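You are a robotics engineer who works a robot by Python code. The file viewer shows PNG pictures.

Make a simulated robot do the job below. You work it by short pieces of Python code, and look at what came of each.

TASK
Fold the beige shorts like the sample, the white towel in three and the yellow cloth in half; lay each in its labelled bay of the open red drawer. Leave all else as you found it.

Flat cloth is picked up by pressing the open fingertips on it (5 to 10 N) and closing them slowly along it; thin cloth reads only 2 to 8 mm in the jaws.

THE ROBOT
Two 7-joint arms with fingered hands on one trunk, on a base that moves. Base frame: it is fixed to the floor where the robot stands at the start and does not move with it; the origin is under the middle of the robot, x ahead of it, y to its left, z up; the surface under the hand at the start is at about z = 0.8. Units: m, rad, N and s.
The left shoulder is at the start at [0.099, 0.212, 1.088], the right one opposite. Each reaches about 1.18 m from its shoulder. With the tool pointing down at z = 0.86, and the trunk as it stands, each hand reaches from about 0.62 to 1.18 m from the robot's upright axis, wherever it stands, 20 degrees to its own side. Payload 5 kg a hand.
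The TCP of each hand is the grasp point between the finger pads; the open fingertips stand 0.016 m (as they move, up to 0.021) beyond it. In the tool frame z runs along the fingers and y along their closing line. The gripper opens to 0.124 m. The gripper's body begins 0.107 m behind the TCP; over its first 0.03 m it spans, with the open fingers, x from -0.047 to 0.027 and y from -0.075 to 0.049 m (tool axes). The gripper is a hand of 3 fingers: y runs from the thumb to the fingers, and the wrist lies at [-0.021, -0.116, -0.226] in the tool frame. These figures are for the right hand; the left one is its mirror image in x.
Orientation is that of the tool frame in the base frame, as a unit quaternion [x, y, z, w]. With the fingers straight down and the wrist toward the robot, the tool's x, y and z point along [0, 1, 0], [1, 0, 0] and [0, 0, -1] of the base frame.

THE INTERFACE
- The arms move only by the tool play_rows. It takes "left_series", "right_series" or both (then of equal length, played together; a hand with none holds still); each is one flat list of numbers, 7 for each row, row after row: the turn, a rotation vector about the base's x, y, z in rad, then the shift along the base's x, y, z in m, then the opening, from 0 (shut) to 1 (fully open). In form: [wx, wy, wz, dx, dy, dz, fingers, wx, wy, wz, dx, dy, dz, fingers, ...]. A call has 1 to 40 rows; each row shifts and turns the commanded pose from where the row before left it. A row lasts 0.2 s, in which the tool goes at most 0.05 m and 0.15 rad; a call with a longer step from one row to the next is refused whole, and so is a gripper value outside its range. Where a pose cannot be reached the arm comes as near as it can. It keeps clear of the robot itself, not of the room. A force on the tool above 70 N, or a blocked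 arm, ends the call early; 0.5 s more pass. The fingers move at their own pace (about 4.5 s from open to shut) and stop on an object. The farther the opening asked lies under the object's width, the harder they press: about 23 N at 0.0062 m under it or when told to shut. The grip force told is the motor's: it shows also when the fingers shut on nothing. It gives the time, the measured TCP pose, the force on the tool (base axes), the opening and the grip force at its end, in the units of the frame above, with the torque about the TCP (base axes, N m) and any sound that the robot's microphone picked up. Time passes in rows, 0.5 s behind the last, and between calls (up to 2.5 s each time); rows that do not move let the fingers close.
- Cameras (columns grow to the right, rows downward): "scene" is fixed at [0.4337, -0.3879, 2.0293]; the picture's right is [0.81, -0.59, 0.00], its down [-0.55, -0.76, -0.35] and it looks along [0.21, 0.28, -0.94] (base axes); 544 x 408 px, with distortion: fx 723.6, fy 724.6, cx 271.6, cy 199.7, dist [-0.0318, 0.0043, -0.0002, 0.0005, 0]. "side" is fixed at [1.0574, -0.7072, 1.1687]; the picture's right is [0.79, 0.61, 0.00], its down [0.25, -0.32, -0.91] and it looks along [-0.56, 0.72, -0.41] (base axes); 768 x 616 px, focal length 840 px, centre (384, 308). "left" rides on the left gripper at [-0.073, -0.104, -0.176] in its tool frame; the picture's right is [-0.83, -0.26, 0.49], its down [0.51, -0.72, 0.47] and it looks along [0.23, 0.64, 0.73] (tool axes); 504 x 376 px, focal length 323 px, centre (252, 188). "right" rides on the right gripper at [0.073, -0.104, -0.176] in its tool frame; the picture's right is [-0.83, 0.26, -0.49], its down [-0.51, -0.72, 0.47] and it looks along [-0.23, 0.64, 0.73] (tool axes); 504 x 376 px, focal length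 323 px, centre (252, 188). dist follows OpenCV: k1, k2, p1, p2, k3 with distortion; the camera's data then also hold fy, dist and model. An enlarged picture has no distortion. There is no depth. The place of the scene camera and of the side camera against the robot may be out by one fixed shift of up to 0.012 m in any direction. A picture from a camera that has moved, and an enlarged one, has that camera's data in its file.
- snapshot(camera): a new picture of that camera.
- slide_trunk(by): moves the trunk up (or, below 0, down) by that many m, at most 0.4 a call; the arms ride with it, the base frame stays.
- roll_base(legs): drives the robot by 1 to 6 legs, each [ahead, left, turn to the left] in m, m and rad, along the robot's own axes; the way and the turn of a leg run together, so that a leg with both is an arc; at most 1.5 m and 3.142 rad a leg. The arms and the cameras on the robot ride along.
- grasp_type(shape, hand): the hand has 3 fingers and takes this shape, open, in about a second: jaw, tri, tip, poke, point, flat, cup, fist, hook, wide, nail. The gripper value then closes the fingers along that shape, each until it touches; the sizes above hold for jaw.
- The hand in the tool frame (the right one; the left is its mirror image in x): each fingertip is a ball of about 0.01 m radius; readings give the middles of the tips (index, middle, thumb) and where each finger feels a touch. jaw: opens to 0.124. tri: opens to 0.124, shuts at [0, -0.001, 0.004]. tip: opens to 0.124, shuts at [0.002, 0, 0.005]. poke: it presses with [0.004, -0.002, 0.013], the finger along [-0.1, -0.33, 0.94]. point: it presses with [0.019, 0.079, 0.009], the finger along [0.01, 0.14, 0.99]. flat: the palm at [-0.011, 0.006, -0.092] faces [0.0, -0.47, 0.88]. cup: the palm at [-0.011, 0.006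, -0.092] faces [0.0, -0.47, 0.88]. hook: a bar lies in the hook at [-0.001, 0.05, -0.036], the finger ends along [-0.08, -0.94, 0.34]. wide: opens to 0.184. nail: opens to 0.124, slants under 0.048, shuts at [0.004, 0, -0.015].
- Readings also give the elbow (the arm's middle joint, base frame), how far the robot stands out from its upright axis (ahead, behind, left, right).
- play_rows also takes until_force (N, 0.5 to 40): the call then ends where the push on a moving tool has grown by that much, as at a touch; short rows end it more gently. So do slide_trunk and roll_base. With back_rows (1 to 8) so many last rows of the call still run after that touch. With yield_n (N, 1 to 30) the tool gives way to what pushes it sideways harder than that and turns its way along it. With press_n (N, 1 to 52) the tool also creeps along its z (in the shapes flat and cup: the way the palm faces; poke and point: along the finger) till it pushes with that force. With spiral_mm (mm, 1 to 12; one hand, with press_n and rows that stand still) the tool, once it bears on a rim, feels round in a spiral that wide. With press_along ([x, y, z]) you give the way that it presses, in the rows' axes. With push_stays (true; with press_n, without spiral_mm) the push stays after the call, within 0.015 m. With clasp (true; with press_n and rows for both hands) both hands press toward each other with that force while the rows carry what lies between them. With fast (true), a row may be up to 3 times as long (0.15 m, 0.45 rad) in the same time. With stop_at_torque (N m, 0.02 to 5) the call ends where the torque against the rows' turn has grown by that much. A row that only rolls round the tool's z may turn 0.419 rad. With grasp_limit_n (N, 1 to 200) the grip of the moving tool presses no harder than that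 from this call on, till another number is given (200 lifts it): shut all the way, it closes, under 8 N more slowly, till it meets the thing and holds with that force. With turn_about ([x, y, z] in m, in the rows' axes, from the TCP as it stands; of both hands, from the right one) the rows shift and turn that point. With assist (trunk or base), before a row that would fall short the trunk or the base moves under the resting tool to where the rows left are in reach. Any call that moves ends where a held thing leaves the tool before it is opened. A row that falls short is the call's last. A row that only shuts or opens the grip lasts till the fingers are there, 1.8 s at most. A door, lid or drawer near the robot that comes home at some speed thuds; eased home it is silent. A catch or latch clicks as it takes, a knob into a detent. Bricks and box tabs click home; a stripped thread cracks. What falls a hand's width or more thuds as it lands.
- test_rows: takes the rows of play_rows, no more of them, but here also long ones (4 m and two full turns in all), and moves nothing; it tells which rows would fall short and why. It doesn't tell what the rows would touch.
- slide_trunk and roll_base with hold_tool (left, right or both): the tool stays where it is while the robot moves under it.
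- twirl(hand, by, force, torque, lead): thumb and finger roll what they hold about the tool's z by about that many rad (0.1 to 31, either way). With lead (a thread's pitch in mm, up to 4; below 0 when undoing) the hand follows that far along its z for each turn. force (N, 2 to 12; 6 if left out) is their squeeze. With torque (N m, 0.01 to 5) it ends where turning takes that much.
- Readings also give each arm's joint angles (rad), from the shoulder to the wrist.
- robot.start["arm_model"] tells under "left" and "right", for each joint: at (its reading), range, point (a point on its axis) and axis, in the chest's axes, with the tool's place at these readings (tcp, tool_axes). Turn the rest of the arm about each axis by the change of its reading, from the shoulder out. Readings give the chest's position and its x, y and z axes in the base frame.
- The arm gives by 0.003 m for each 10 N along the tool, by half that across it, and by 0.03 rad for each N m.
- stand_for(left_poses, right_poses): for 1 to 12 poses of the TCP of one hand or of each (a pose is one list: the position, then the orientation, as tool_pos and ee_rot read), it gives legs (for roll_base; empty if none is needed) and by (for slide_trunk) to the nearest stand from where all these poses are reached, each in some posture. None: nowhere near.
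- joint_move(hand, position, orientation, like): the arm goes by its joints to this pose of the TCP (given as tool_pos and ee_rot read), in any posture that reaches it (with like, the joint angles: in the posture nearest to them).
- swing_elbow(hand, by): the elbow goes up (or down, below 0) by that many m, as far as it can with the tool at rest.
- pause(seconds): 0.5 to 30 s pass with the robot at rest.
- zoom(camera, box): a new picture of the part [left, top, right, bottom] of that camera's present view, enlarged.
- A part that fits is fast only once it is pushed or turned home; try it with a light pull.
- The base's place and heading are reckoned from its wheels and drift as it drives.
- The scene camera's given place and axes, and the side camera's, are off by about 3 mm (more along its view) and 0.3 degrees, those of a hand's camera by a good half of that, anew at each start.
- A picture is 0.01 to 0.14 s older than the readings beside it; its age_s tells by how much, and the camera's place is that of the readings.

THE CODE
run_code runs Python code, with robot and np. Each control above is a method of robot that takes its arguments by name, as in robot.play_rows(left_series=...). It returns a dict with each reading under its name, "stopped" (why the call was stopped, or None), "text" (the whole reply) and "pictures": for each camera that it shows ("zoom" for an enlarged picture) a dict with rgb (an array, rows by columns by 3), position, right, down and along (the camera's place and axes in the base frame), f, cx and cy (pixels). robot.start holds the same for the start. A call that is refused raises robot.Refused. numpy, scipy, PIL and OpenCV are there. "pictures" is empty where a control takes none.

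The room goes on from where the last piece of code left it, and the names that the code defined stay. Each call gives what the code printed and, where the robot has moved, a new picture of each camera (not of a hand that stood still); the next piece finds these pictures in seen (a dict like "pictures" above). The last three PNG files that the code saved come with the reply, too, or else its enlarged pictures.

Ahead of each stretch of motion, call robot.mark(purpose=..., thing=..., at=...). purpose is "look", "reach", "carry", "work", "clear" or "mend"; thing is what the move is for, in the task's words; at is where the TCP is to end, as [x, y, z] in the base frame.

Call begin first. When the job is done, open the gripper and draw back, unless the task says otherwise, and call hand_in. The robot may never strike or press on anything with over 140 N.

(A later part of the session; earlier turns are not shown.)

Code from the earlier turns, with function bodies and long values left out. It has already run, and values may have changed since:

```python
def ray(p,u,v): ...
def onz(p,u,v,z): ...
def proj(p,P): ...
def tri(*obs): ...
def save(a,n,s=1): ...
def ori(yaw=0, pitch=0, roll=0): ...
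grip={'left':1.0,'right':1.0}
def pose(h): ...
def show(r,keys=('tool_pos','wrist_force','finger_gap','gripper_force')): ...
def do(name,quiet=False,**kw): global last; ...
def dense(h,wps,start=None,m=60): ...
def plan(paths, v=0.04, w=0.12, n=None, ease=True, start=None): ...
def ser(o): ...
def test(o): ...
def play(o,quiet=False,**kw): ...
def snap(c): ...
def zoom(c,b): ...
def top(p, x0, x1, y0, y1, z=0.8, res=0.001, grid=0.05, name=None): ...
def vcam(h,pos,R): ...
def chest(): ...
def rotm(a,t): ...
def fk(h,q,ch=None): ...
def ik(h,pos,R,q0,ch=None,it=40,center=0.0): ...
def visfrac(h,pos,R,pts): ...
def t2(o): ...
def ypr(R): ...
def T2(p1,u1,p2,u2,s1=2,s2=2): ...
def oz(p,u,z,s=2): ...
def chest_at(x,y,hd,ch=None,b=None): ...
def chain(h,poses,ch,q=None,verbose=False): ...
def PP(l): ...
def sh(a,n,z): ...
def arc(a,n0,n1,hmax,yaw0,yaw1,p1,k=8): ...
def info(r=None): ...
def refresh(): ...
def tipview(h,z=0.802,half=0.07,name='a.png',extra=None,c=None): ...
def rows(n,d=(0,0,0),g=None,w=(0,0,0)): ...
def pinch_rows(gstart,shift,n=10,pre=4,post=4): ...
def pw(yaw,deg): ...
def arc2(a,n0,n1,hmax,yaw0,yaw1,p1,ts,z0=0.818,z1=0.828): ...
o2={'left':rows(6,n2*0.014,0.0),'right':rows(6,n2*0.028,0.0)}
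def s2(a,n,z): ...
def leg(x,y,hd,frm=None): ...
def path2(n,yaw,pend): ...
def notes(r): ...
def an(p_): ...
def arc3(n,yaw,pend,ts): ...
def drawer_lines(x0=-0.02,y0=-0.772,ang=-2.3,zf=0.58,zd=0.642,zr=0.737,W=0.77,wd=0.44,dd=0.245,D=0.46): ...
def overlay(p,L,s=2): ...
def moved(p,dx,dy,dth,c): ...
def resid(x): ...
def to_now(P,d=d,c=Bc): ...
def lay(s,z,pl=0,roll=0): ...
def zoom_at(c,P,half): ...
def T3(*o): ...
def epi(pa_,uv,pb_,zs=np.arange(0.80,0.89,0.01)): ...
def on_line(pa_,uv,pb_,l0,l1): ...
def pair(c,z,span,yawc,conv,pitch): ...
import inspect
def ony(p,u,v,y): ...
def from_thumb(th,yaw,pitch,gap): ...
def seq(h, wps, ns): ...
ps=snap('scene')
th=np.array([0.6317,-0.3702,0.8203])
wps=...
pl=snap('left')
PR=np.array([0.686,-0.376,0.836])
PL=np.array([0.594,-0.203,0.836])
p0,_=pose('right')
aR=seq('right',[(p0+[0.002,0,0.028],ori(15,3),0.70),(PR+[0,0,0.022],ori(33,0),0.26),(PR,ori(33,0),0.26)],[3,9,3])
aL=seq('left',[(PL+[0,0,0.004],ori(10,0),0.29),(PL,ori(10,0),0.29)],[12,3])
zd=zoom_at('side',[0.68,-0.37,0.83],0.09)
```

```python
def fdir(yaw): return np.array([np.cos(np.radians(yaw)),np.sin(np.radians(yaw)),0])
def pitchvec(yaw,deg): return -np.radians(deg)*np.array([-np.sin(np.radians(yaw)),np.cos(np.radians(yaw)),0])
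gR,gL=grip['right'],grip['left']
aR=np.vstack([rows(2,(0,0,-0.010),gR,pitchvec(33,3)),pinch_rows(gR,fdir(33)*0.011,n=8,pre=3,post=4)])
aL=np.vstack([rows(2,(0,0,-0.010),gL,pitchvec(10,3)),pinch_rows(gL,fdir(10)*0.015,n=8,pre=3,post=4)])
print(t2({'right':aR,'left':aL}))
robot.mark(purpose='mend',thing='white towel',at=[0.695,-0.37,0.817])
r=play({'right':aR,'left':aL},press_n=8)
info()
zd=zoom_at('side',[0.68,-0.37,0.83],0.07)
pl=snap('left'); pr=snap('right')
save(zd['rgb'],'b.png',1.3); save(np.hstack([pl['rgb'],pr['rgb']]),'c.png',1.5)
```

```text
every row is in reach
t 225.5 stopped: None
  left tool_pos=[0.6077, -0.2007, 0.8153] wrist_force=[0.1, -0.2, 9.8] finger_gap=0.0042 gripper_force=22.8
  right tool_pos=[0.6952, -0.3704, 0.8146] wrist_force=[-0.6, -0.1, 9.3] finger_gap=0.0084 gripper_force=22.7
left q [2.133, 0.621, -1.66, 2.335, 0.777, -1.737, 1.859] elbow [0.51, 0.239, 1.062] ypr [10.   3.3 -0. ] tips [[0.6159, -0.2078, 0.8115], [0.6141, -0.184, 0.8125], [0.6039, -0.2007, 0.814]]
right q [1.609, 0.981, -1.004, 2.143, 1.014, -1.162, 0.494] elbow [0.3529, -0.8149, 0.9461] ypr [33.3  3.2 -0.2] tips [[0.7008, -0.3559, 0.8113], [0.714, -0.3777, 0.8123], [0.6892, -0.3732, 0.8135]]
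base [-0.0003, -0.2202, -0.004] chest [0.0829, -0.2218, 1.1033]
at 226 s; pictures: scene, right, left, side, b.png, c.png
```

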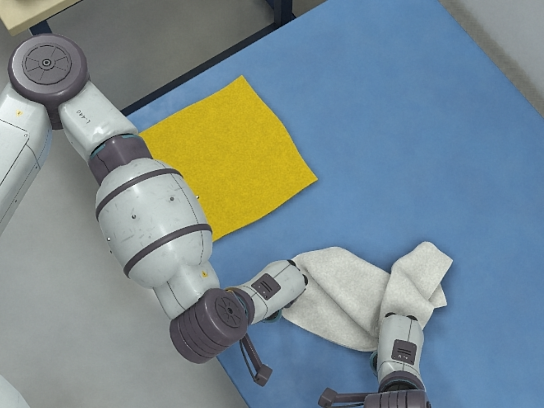

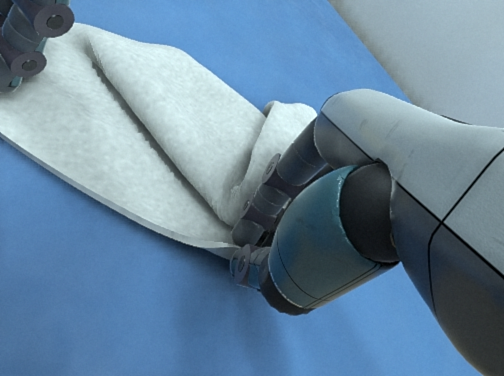

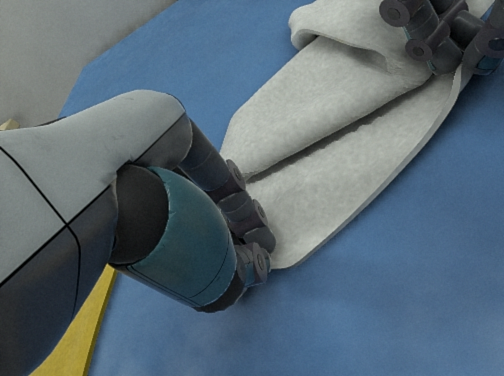

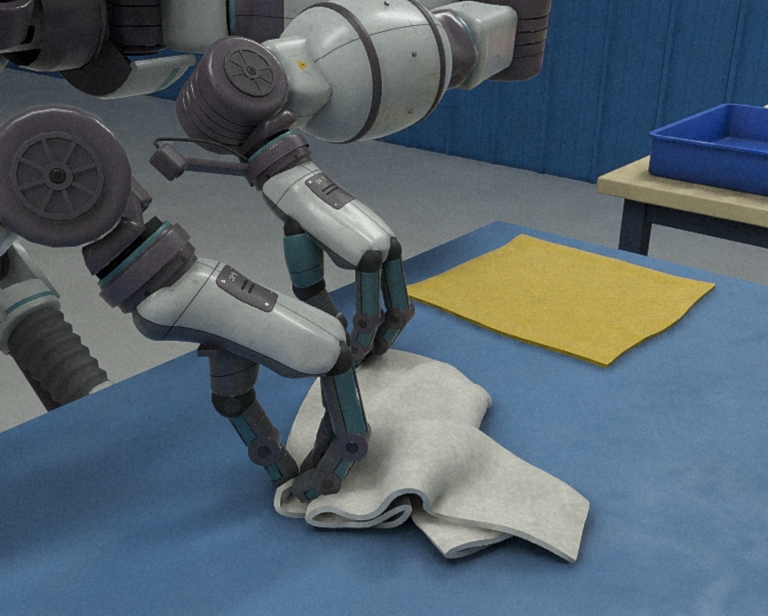

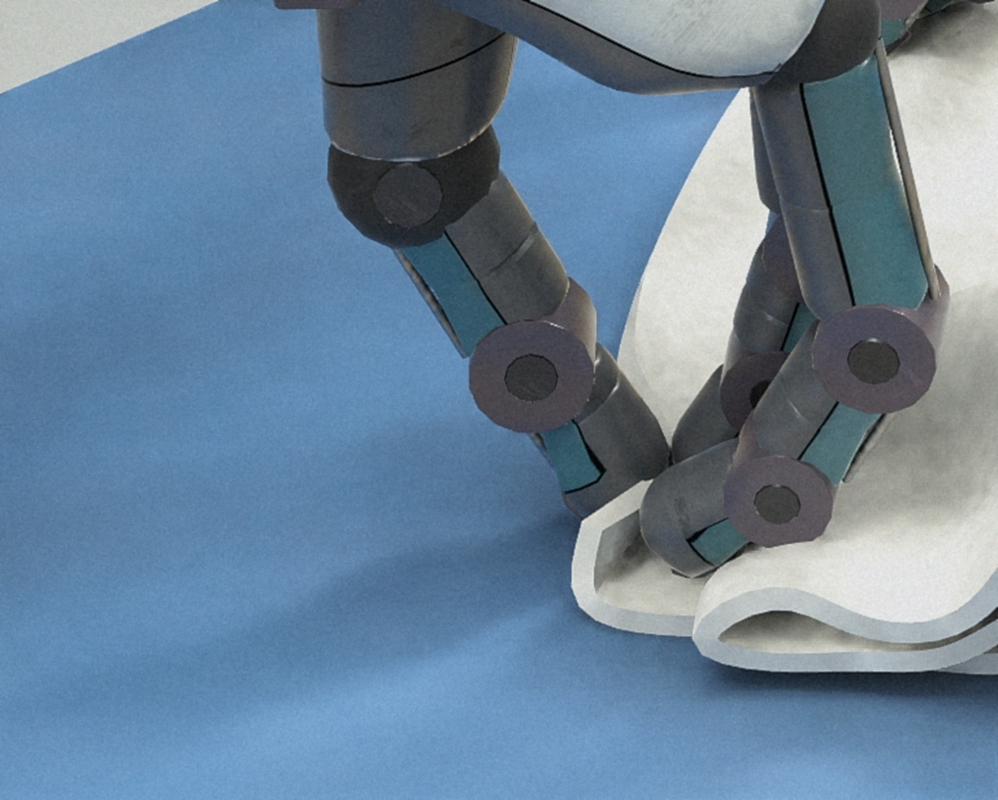

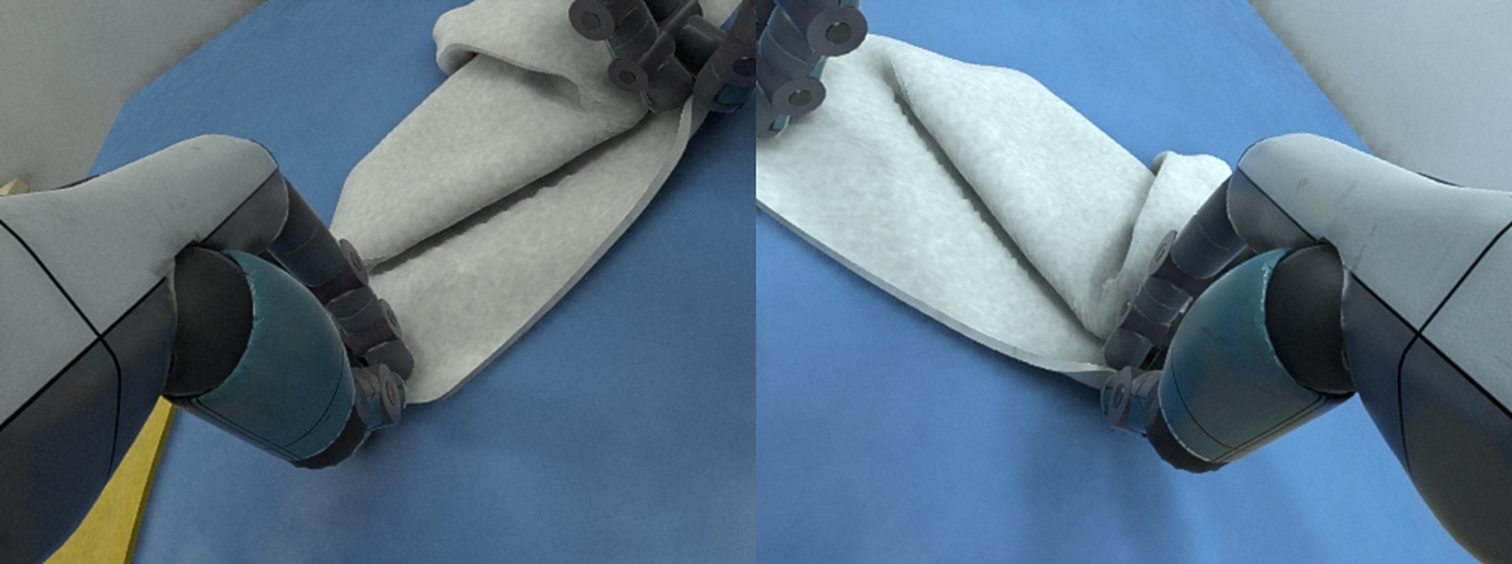

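```python
pl_,Rl=pose('left'); pr_,Rr=pose('right')
l1,r1=pair((0.69,-0.275),0.96,0.192,10,8,10)
o=plan({'left':[(pl_+[0,0,0.04],Rl,0),l1],'right':[(pr_+[0,0,0.04],Rr,0),r1]},v=0.025)
print(len(o['left']),t2(o))
robot.mark(purpose='carry',thing='white towel',at=list(r1[0]))
r=play(o)
info()
zd=zoom_at('side',[0.70,-0.30,0.89],0.13)
pl=snap('left'); pr=snap('right')
save(zd['rgb'],'b.png',1.3); save(np.hstack([pl['rgb'],pr['rgb']]),'c.png',1.5)
```

```text
9 every row is in reach
t 227.1 stopped: stopped in row 4 (left hand): the held thing left the tool; the commanded pose is now the measured one
  left tool_pos=[0.6188, -0.1968, 0.8675] wrist_force=[0.7, -0.5, 0.6] finger_gap=0.0009 gripper_force=11.0
  right tool_pos=[0.6975, -0.3701, 0.8663] wrist_force=[0.2, 0.0, 0.1] finger_gap=0.0072 gripper_force=23.1
left q [2.206, 0.641, -1.592, 2.339, 0.866, -1.744, 1.796] elbow [0.5071, 0.247, 1.0919] ypr [8.7 4.1 0. ] tips [[0.6279, -0.2061, 0.8644], [0.6225, -0.1814, 0.8664], [0.6165, -0.1977, 0.8664]]
right q [1.676, 0.972, -0.958, 2.164, 1.059, -1.25, 0.543] elbow [0.3654, -0.812, 0.9609] ypr [31.   3.8  0. ] tips [[0.7048, -0.3561, 0.863], [0.7155, -0.3772, 0.8639], [0.6914, -0.3726, 0.8652]]
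base [-0.0004, -0.2202, -0.004] chest [0.0851, -0.2219, 1.1015]
at 227 s; pictures: scene, right, left, side, b.png, c.png
```

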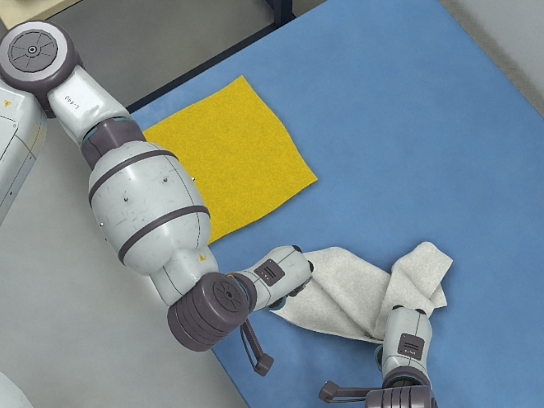

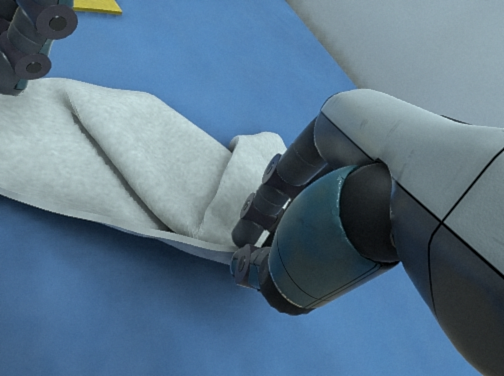

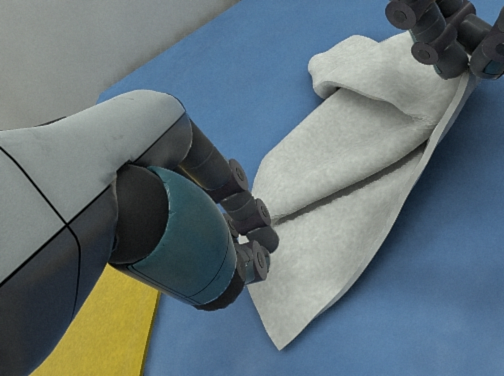

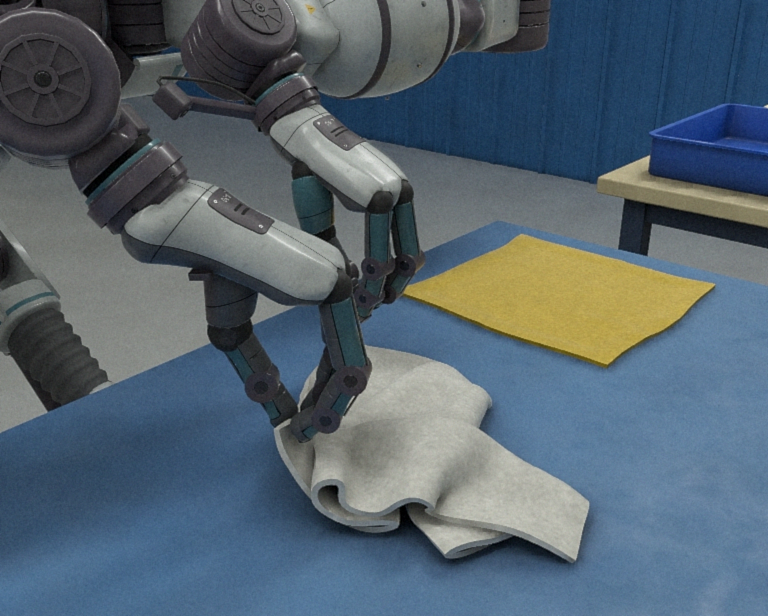

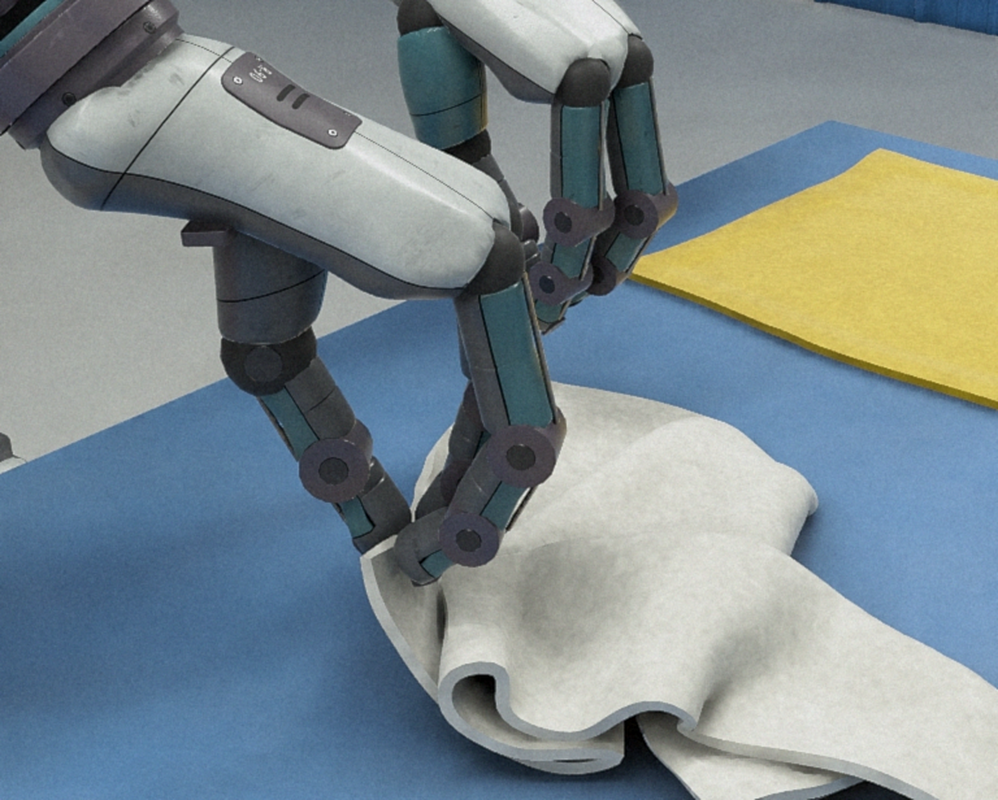

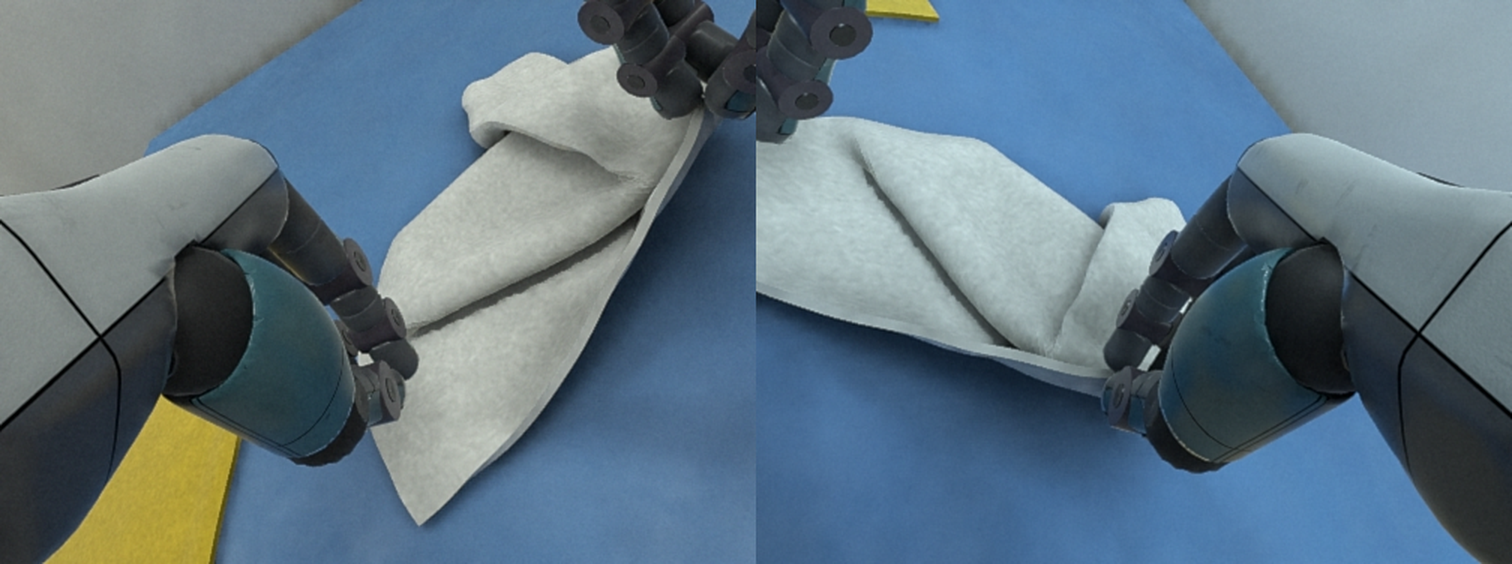

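```python
grip['left']=0.0
pl=snap('left'); print('A',onz(pl,280.5,350,0.804).round(4),'long edge',onz(pl,250,290,0.804).round(4),'short',onz(pl,320,312,0.805).round(4),onz(pl,350,282,0.808).round(4))
tipview('left',z=0.804,half=0.09,name='a.png',c=np.array([0.62,-0.21]))
ps=snap('scene'); top(ps,0.5,0.9,-0.45,-0.08,z=0.805,res=0.0005,name='b.png')
```

```text
A [ 0.5763 -0.1784  0.804 ] long edge [ 0.6278 -0.158   0.804 ] short [ 0.5939 -0.2142  0.805 ] [ 0.607  -0.2419  0.808 ]
at 227 s; pictures: a.png, b.png
```

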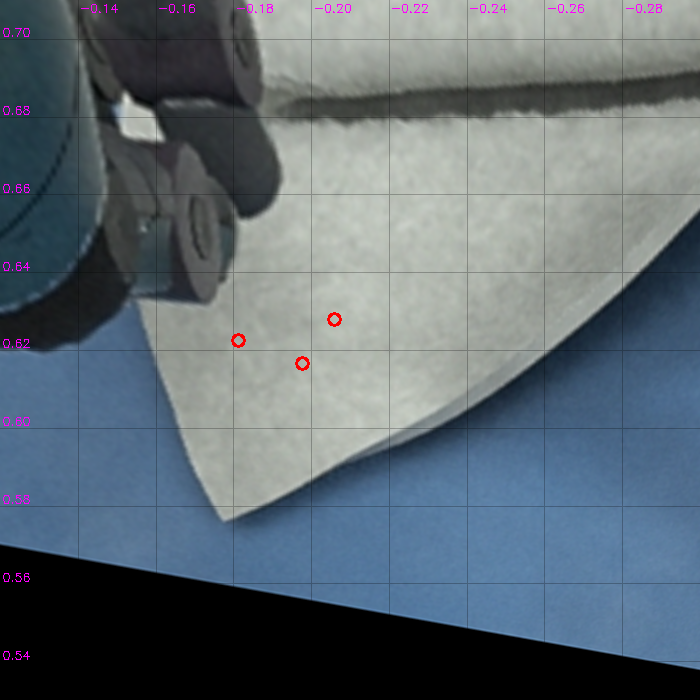

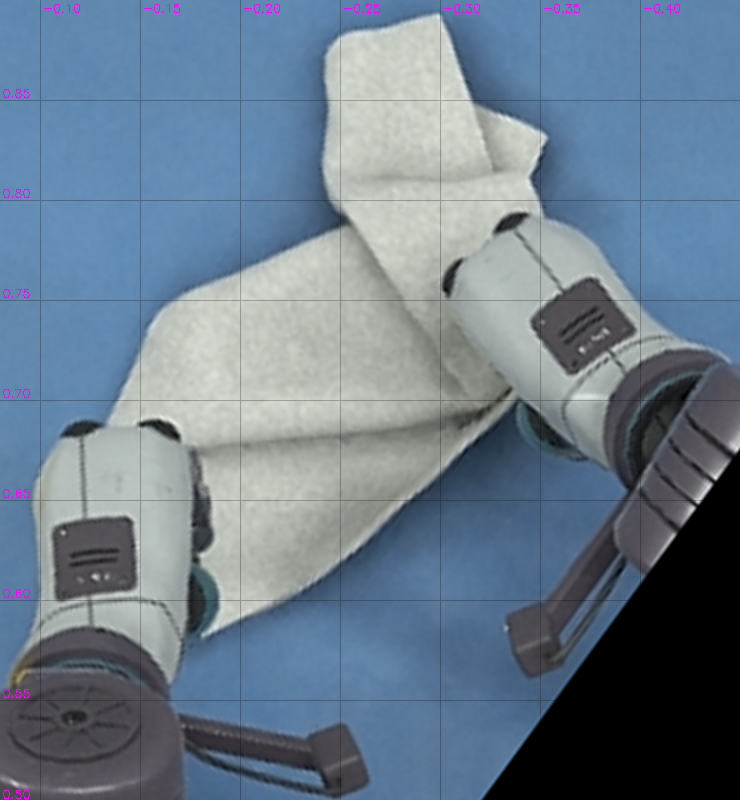

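```python
def pinch2(yaw,g0,shift,p0=5,p1=14,n=11,pre=3,post=4,down=0.010,sgn=1):
    # closing with a tilt that keeps the outer tip on the table
    gs=np.linspace(g0,0,n+1); sep=gs*0.124+0.021
    pit=np.clip(np.degrees(np.arcsin(np.clip(np.sin(np.radians(p0))*sep[0]/sep,0,1))),p0,p1)
    out=[rows(2,(0,0,-down),g0),rows(pre,g=g0)]
    for i in range(n): out.append(rows(1,np.array(shift)/n,gs[i+1],pitchvec(yaw,sgn*(pit[i+1]-pit[i]))))
    out.append(rows(post,g=0.0)); return np.vstack(out)
PL=np.array([0.611,-0.205,0.832])
aL=seq('left',[(PL+[0,0,0.008],ori(14,5),0.415),(PL,ori(14,5),0.415)],[10,2])
aP=pinch2(14,0.415,fdir(14)*0.012)
print(t2({'left':np.vstack([aL,aP])}))
robot.mark(purpose='mend',thing='white towel',at=[0.623,-0.202,0.817])
r=play({'left':aL})
tipview('left',z=0.804,half=0.08,name='a.png')
r=play({'left':aP},press_n=9)
info()
pl=snap('left'); pr=snap('right'); zl=zoom('left',[200,180,360,300])
save(zl['rgb'],'b.png',1.5); save(np.hstack([pl['rgb'],pr['rgb']]),'c.png',1.5)
```

```text
every row is in reach
t 230.0 stopped: None
  left tool_pos=[0.6104, -0.2051, 0.8312] wrist_force=[0.6, -0.1, 0.3] finger_gap=0.0498 gripper_force=0.0
  right tool_pos=[0.6973, -0.3701, 0.8663] wrist_force=[0.1, 0.1, -0.3] finger_gap=0.0072 gripper_force=22.8
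t 234.3 stopped: None
  left tool_pos=[0.6228, -0.2016, 0.8133] wrist_force=[-1.6, -0.1, 7.1] finger_gap=0.0133 gripper_force=23.3
  right tool_pos=[0.6968, -0.3702, 0.8668] wrist_force=[0.3, 0.1, 0.0] finger_gap=0.0072 gripper_force=23.1
left q [2.124, 0.562, -1.728, 2.349, 0.581, -1.869, 1.958] elbow [0.5241, 0.2138, 1.0521] ypr [14.  13.9 -0.1] tips [[0.6414, -0.2055, 0.8137], [0.6339, -0.1828, 0.8134], [0.6179, -0.2066, 0.8116]]
right q [1.676, 0.972, -0.958, 2.164, 1.059, -1.25, 0.541] elbow [0.3654, -0.812, 0.9609] ypr [31.   3.9 -0.1] tips [[0.7041, -0.3562, 0.8635], [0.7148, -0.3773, 0.8644], [0.6907, -0.3727, 0.8657]]
base [-0.0003, -0.2202, -0.004] chest [0.084, -0.2218, 1.1019]
at 234 s; pictures: scene, left, side, a.png, b.png, c.png
```

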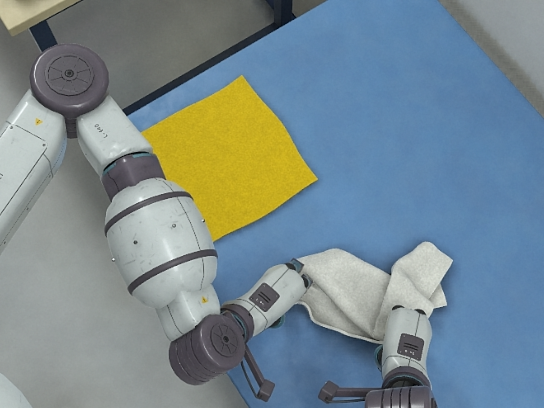

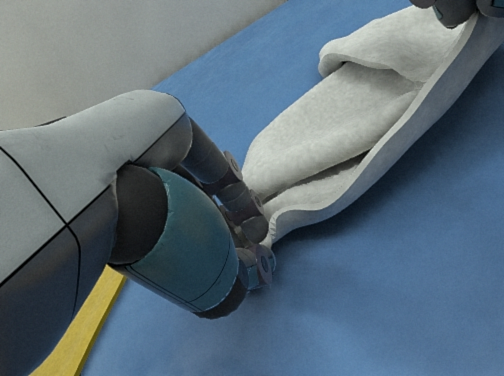

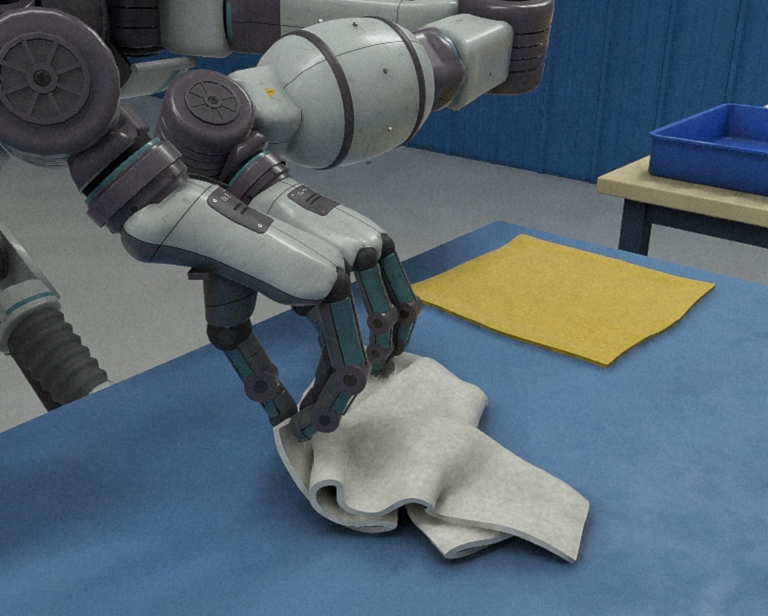

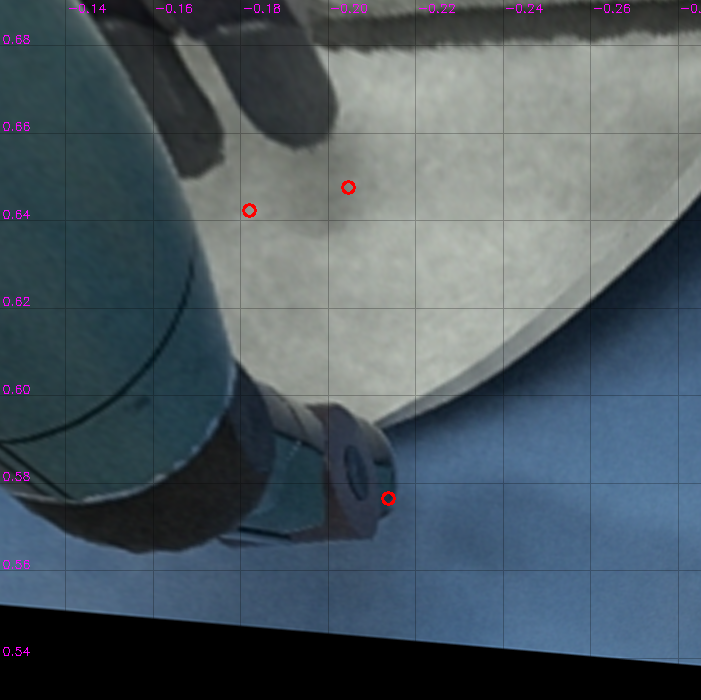

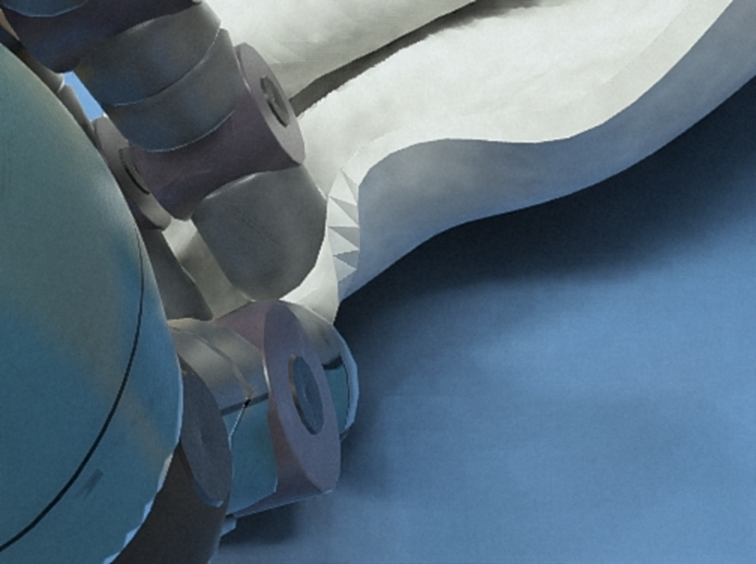

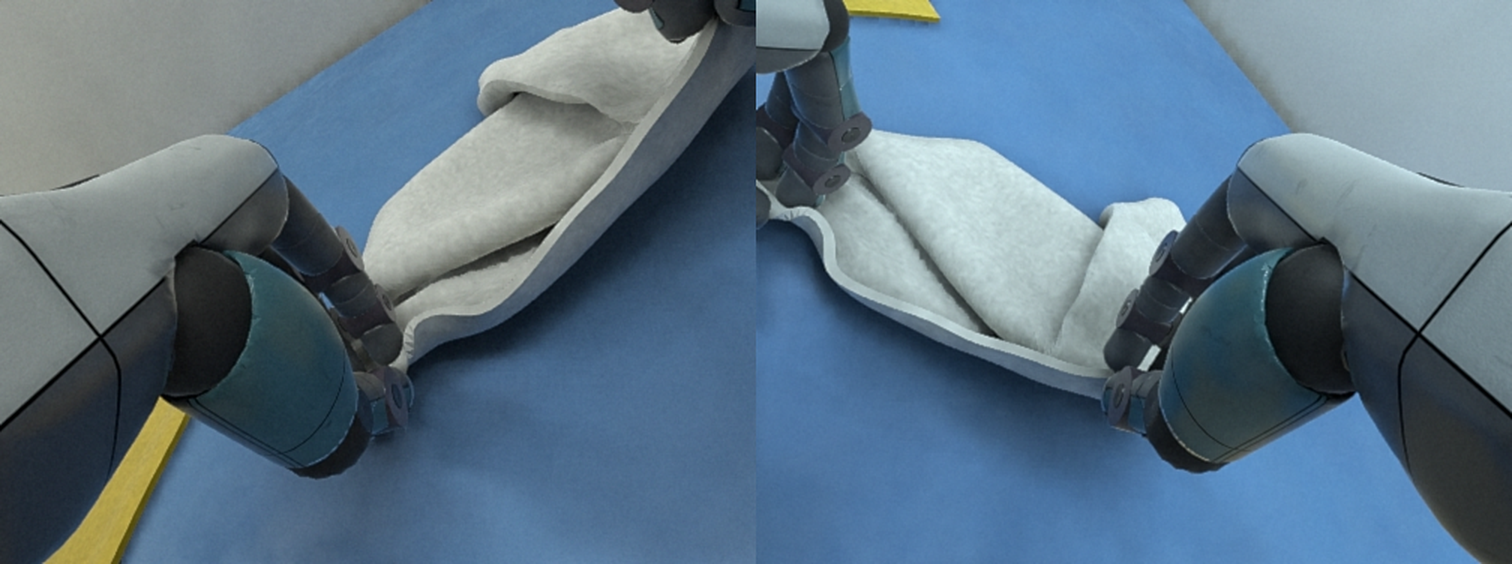

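```python
pl_,Rl=pose('left'); pr_,Rr=pose('right')
l1,r1=pair((0.70,-0.275),0.99,0.19,8,8,14)
o=plan({'left':[(pl_+[0,0,0.05],Rl,0),l1],'right':[(pr_+[0,0,0.012],Rr,0),r1]},v=0.025)
print(len(o['left']),t2(o))
robot.mark(purpose='carry',thing='white towel',at=list(r1[0]))
r=play(o)
info()
zd=zoom_at('side',[0.72,-0.30,0.90],0.15)
pl=snap('left'); pr=snap('right')
save(zd['rgb'],'b.png',1.3); save(np.hstack([pl['rgb'],pr['rgb']]),'c.png',1.5)
```

```text
10 every row is in reach
t 236.8 stopped: None
  left tool_pos=[0.6881, -0.18, 0.9865] wrist_force=[0.5, -0.5, 0.3] finger_gap=0.0129 gripper_force=22.9
  right tool_pos=[0.7138, -0.3683, 0.9897] wrist_force=[0.3, 0.1, -0.4] finger_gap=0.0072 gripper_force=23.6
left q [2.365, 0.726, -1.536, 2.272, 0.867, -1.581, 1.538] elbow [0.4772, 0.2801, 1.156] ypr [ 0.3 14.2  0. ] tips [[0.7052, -0.1882, 0.987], [0.7023, -0.1649, 0.9858], [0.6822, -0.1837, 0.9848]]
right q [1.805, 0.927, -0.878, 2.234, 0.922, -1.433, 0.843] elbow [0.3941, -0.7999, 0.9941] ypr [16.  13.6 -0.1] tips [[0.7248, -0.3566, 0.9887], [0.7296, -0.3798, 0.9893], [0.7075, -0.3691, 0.9875]]
base [-0.0004, -0.2202, -0.004] chest [0.0844, -0.2214, 1.1032]
at 238 s; pictures: scene, right, left, side, b.png, c.png
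```

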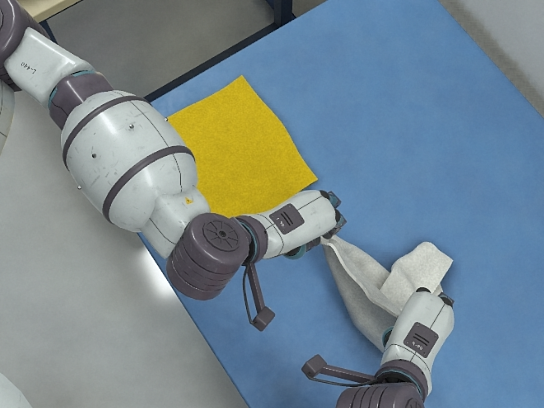

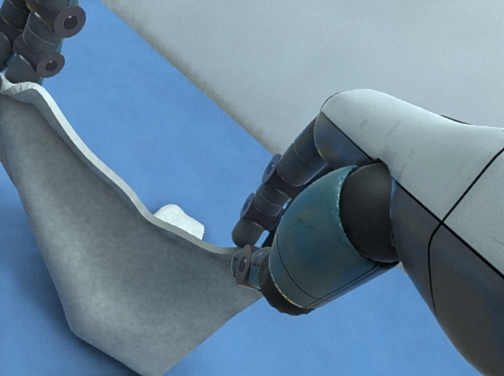

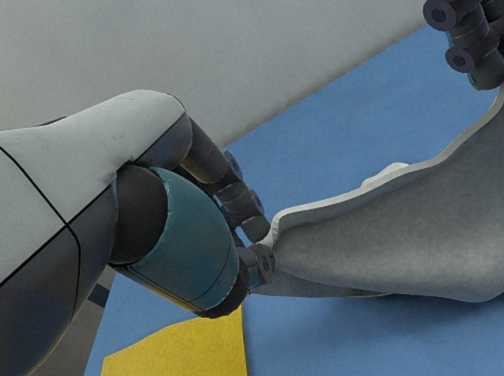

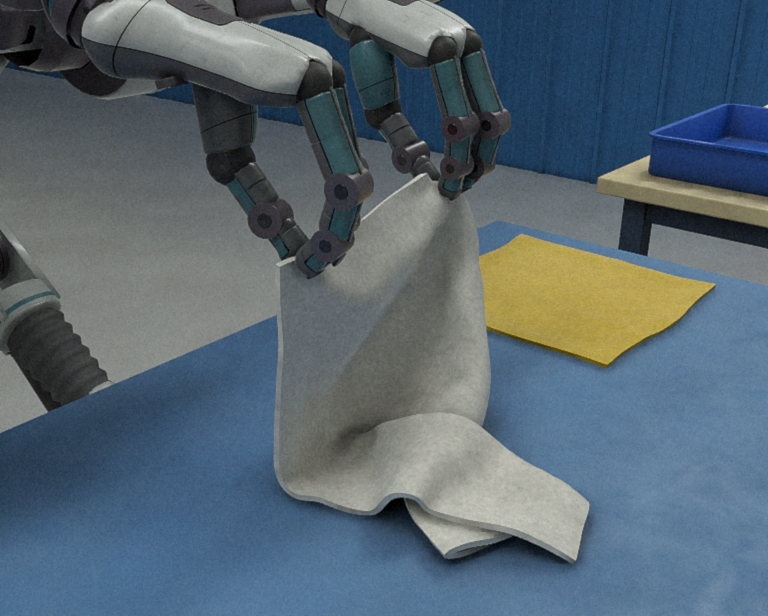

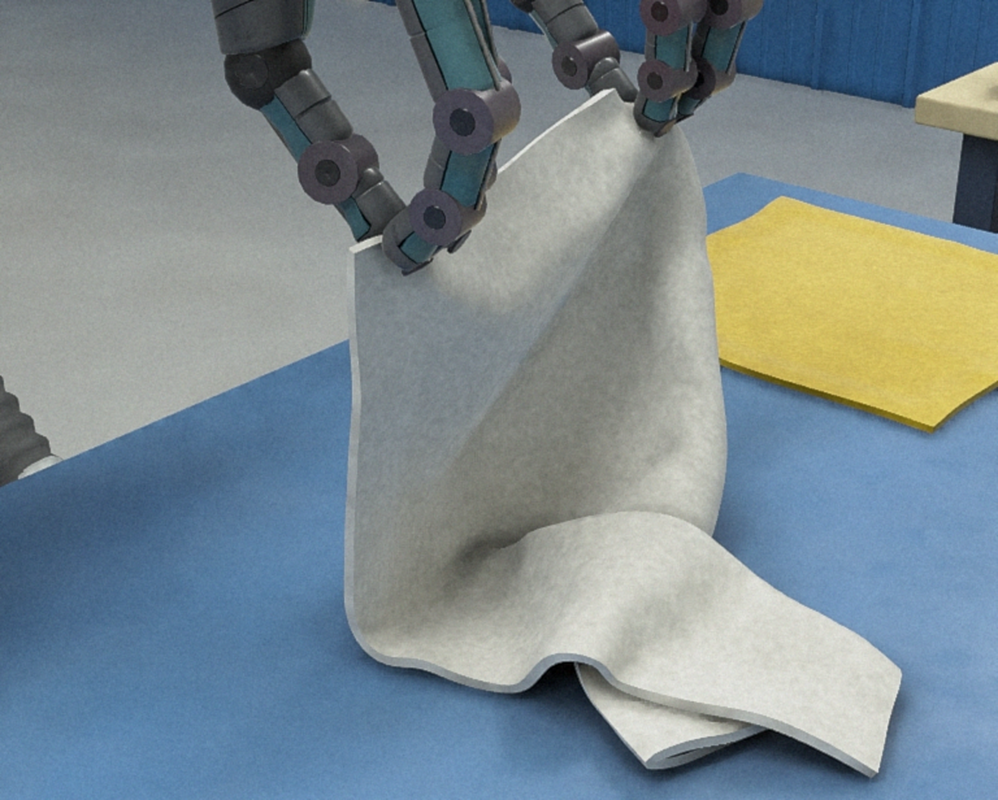

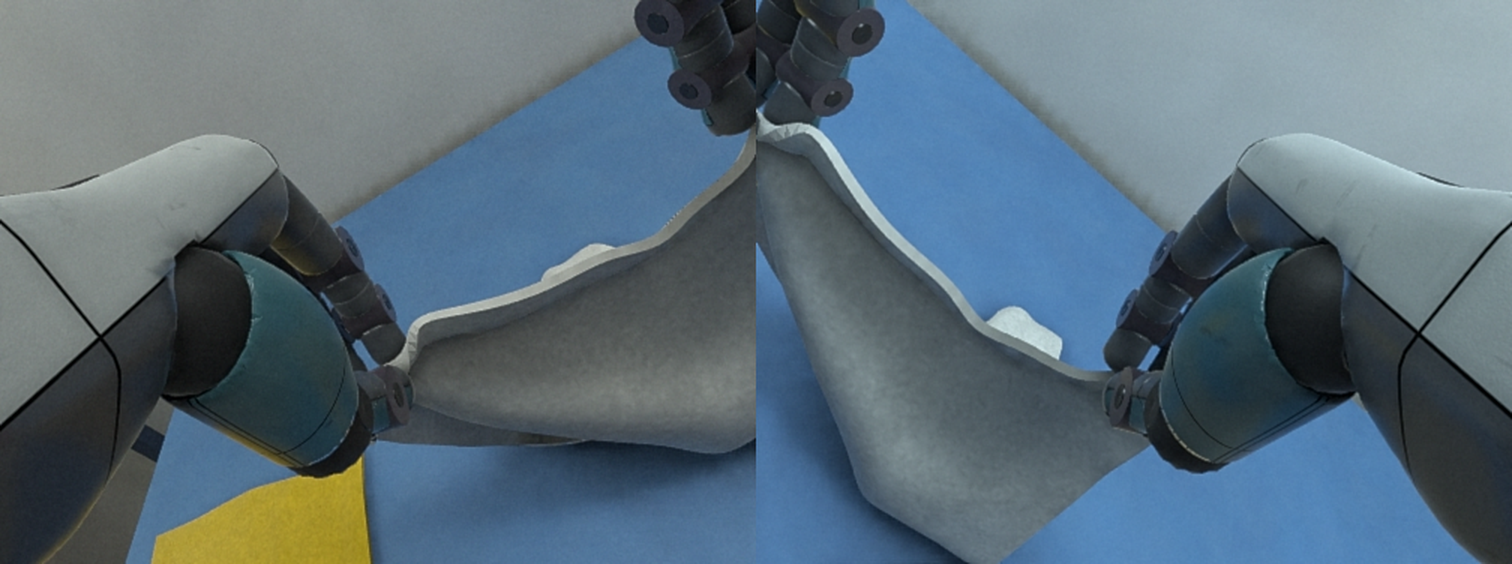

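```python
l1,r1=pair((0.78,-0.27),1.15,0.198,3,7,22)
l2,r2=pair((0.88,-0.26),1.30,0.2,0,6,28)
l1=(l1[0]+[0,0,-0.015],l1[1],0); l2=(l2[0]+[0,0,-0.022],l2[1],0)
o=plan({'left':[l1,l2],'right':[r1,r2]},v=0.035)
print(len(o['left']),t2(o))
robot.mark(purpose='carry',thing='white towel',at=list(r2[0]))
r=play(o)
do('pause',seconds=1.0)
info()
pd=snap('side'); ps=snap('scene')
pl=snap('left'); pr=snap('right')
save(pd['rgb'],'b.png',1.3); save(np.hstack([pl['rgb'],pr['rgb']]),'c.png',1.5)
```

```text
12 every row is in reach
t 241.0 stopped: None
  left tool_pos=[0.8803, -0.1609, 1.2783] wrist_force=[0.6, -1.3, 0.4] finger_gap=0.0127 gripper_force=23.1
  right tool_pos=[0.8797, -0.3608, 1.3002] wrist_force=[0.3, 1.0, -0.2] finger_gap=0.0055 gripper_force=23.2
t 242.3 stopped: None
  left tool_pos=[0.88, -0.1607, 1.278] wrist_force=[0.7, -1.0, 0.4] finger_gap=0.0127 gripper_force=23.2
  right tool_pos=[0.8798, -0.3603, 1.2998] wrist_force=[0.1, 1.0, -0.5] finger_gap=0.0055 gripper_force=23.0
left q [2.59, 0.623, -1.384, 1.665, 1.004, -1.292, 0.99] elbow [0.477, 0.2399, 1.2522] ypr [-6.1 27.8 -0.1] tips [[0.8955, -0.1707, 1.2825], [0.8956, -0.1473, 1.2807], [0.8748, -0.1634, 1.2757]]
right q [2.265, 0.6, -0.853, 1.658, 0.834, -1.51, 0.688] elbow [0.5079, -0.6821, 1.141] ypr [ 6.2 28.2  0.1] tips [[0.8913, -0.3507, 1.3021], [0.8925, -0.3752, 1.3012], [0.8751, -0.3604, 1.2949]]
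base [-0.0004, -0.2202, -0.004] chest [0.0846, -0.2217, 1.1017]
at 245 s; pictures: scene, right, left, side, b.png, c.png
```

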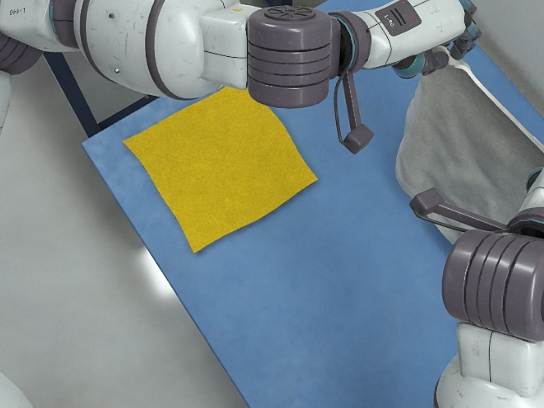

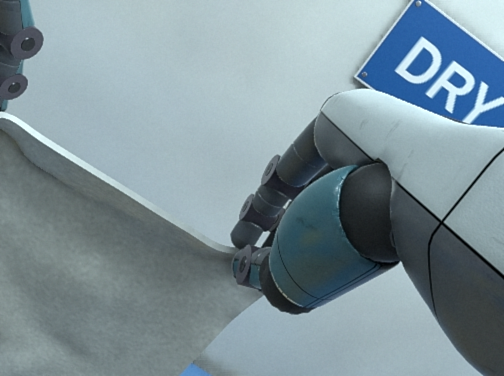

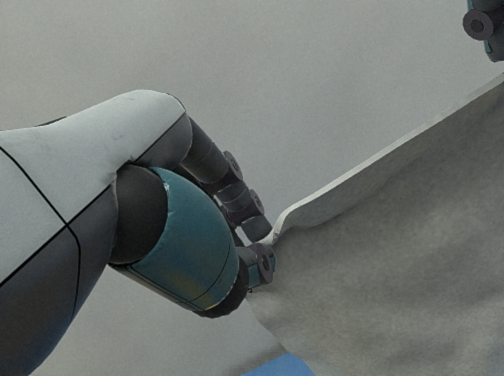

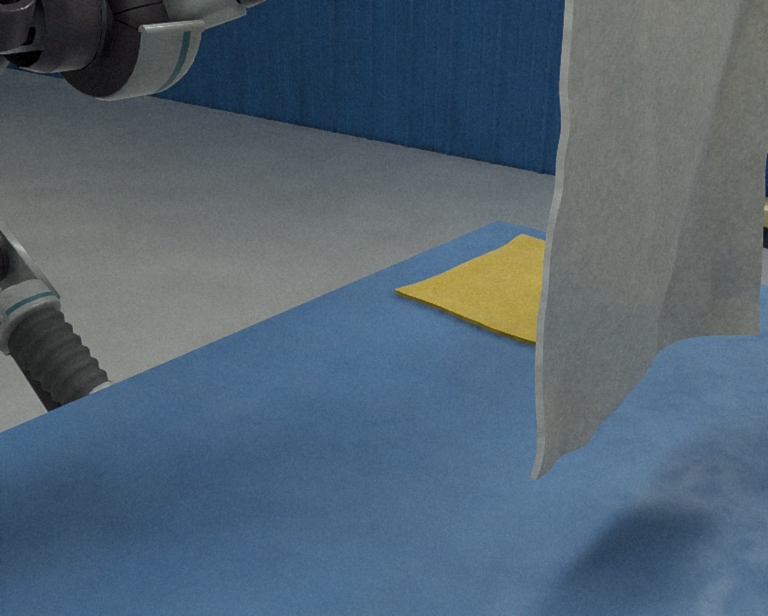

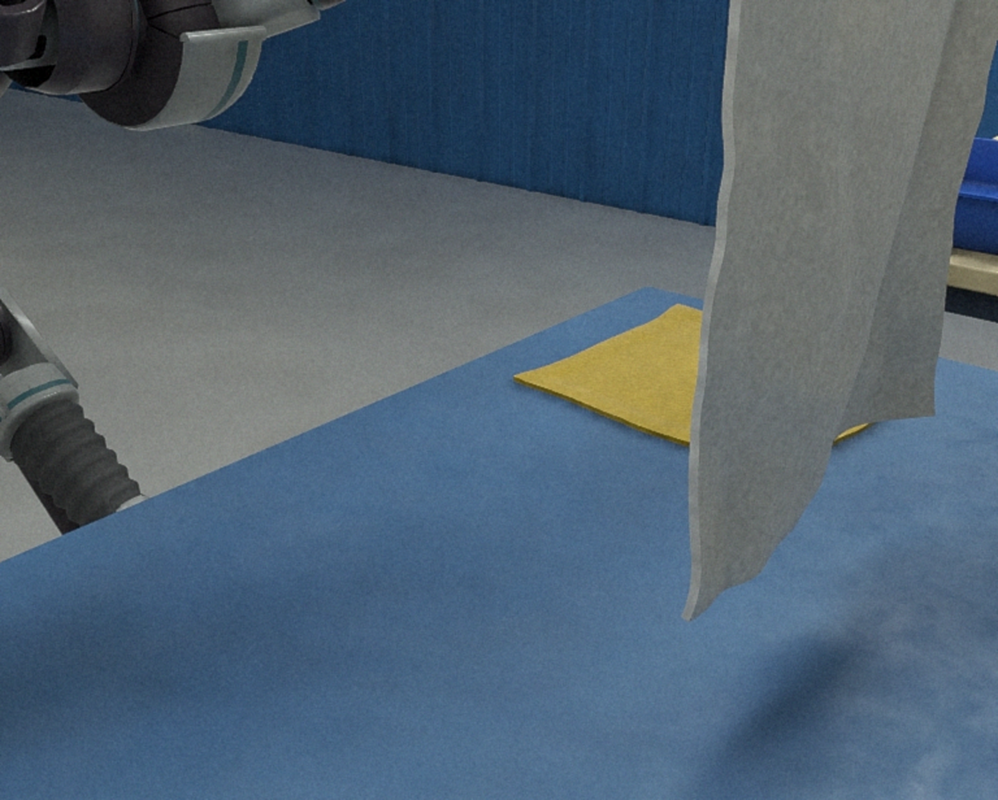

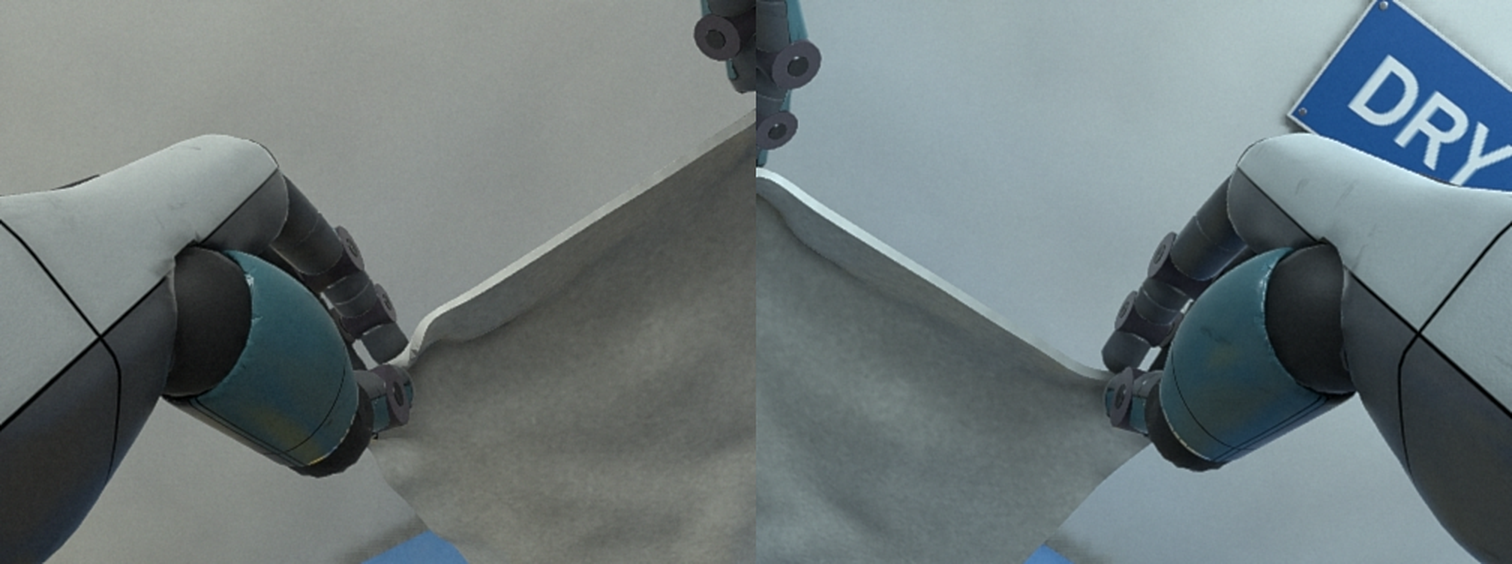

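```python
def lr(x,z,pitch,k,yc=-0.245,span=0.197,conv=6):
    # k: 0 = sheet hangs straight down, 1 = sheet trails flat ahead; the left bite is 2.2 cm deeper
    l,r_=pair((x,yc),z,span,0,conv,pitch)
    a=k*np.pi/2
    return (l[0]+0.022*np.array([np.sin(a),0,-np.cos(a)]),l[1],0),r_
Wp=[lr(0.97,1.275,29,0,-0.252),lr(1.03,1.25,30,0)]
o1=plan({'left':[w[0] for w in Wp],'right':[w[1] for w in Wp]},v=0.022)
Wq=[lr(0.955,1.17,26,0),lr(0.82,1.05,20,0.1),lr(0.69,0.93,12,0.25),lr(0.615,0.885,6,0.5)]
o2=plan({'left':[w[0] for w in Wq],'right':[w[1] for w in Wq]},v=0.028,start={'left':Wp[-1][0],'right':Wp[-1][1]})
o={h:np.vstack([o1[h],rows(1,g=0.0),o2[h]]) for h in o1}
print(len(o['left']),t2(o))
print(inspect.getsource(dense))
```

```text
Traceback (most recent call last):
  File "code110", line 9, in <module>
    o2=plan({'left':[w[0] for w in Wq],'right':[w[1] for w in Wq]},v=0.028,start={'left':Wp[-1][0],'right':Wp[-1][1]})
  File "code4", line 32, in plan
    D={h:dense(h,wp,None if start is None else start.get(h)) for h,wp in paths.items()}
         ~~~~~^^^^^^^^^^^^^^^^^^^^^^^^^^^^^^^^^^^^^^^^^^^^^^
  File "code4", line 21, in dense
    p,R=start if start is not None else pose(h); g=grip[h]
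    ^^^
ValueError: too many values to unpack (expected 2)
at 245 s; pictures: none, as the robot has not moved
```

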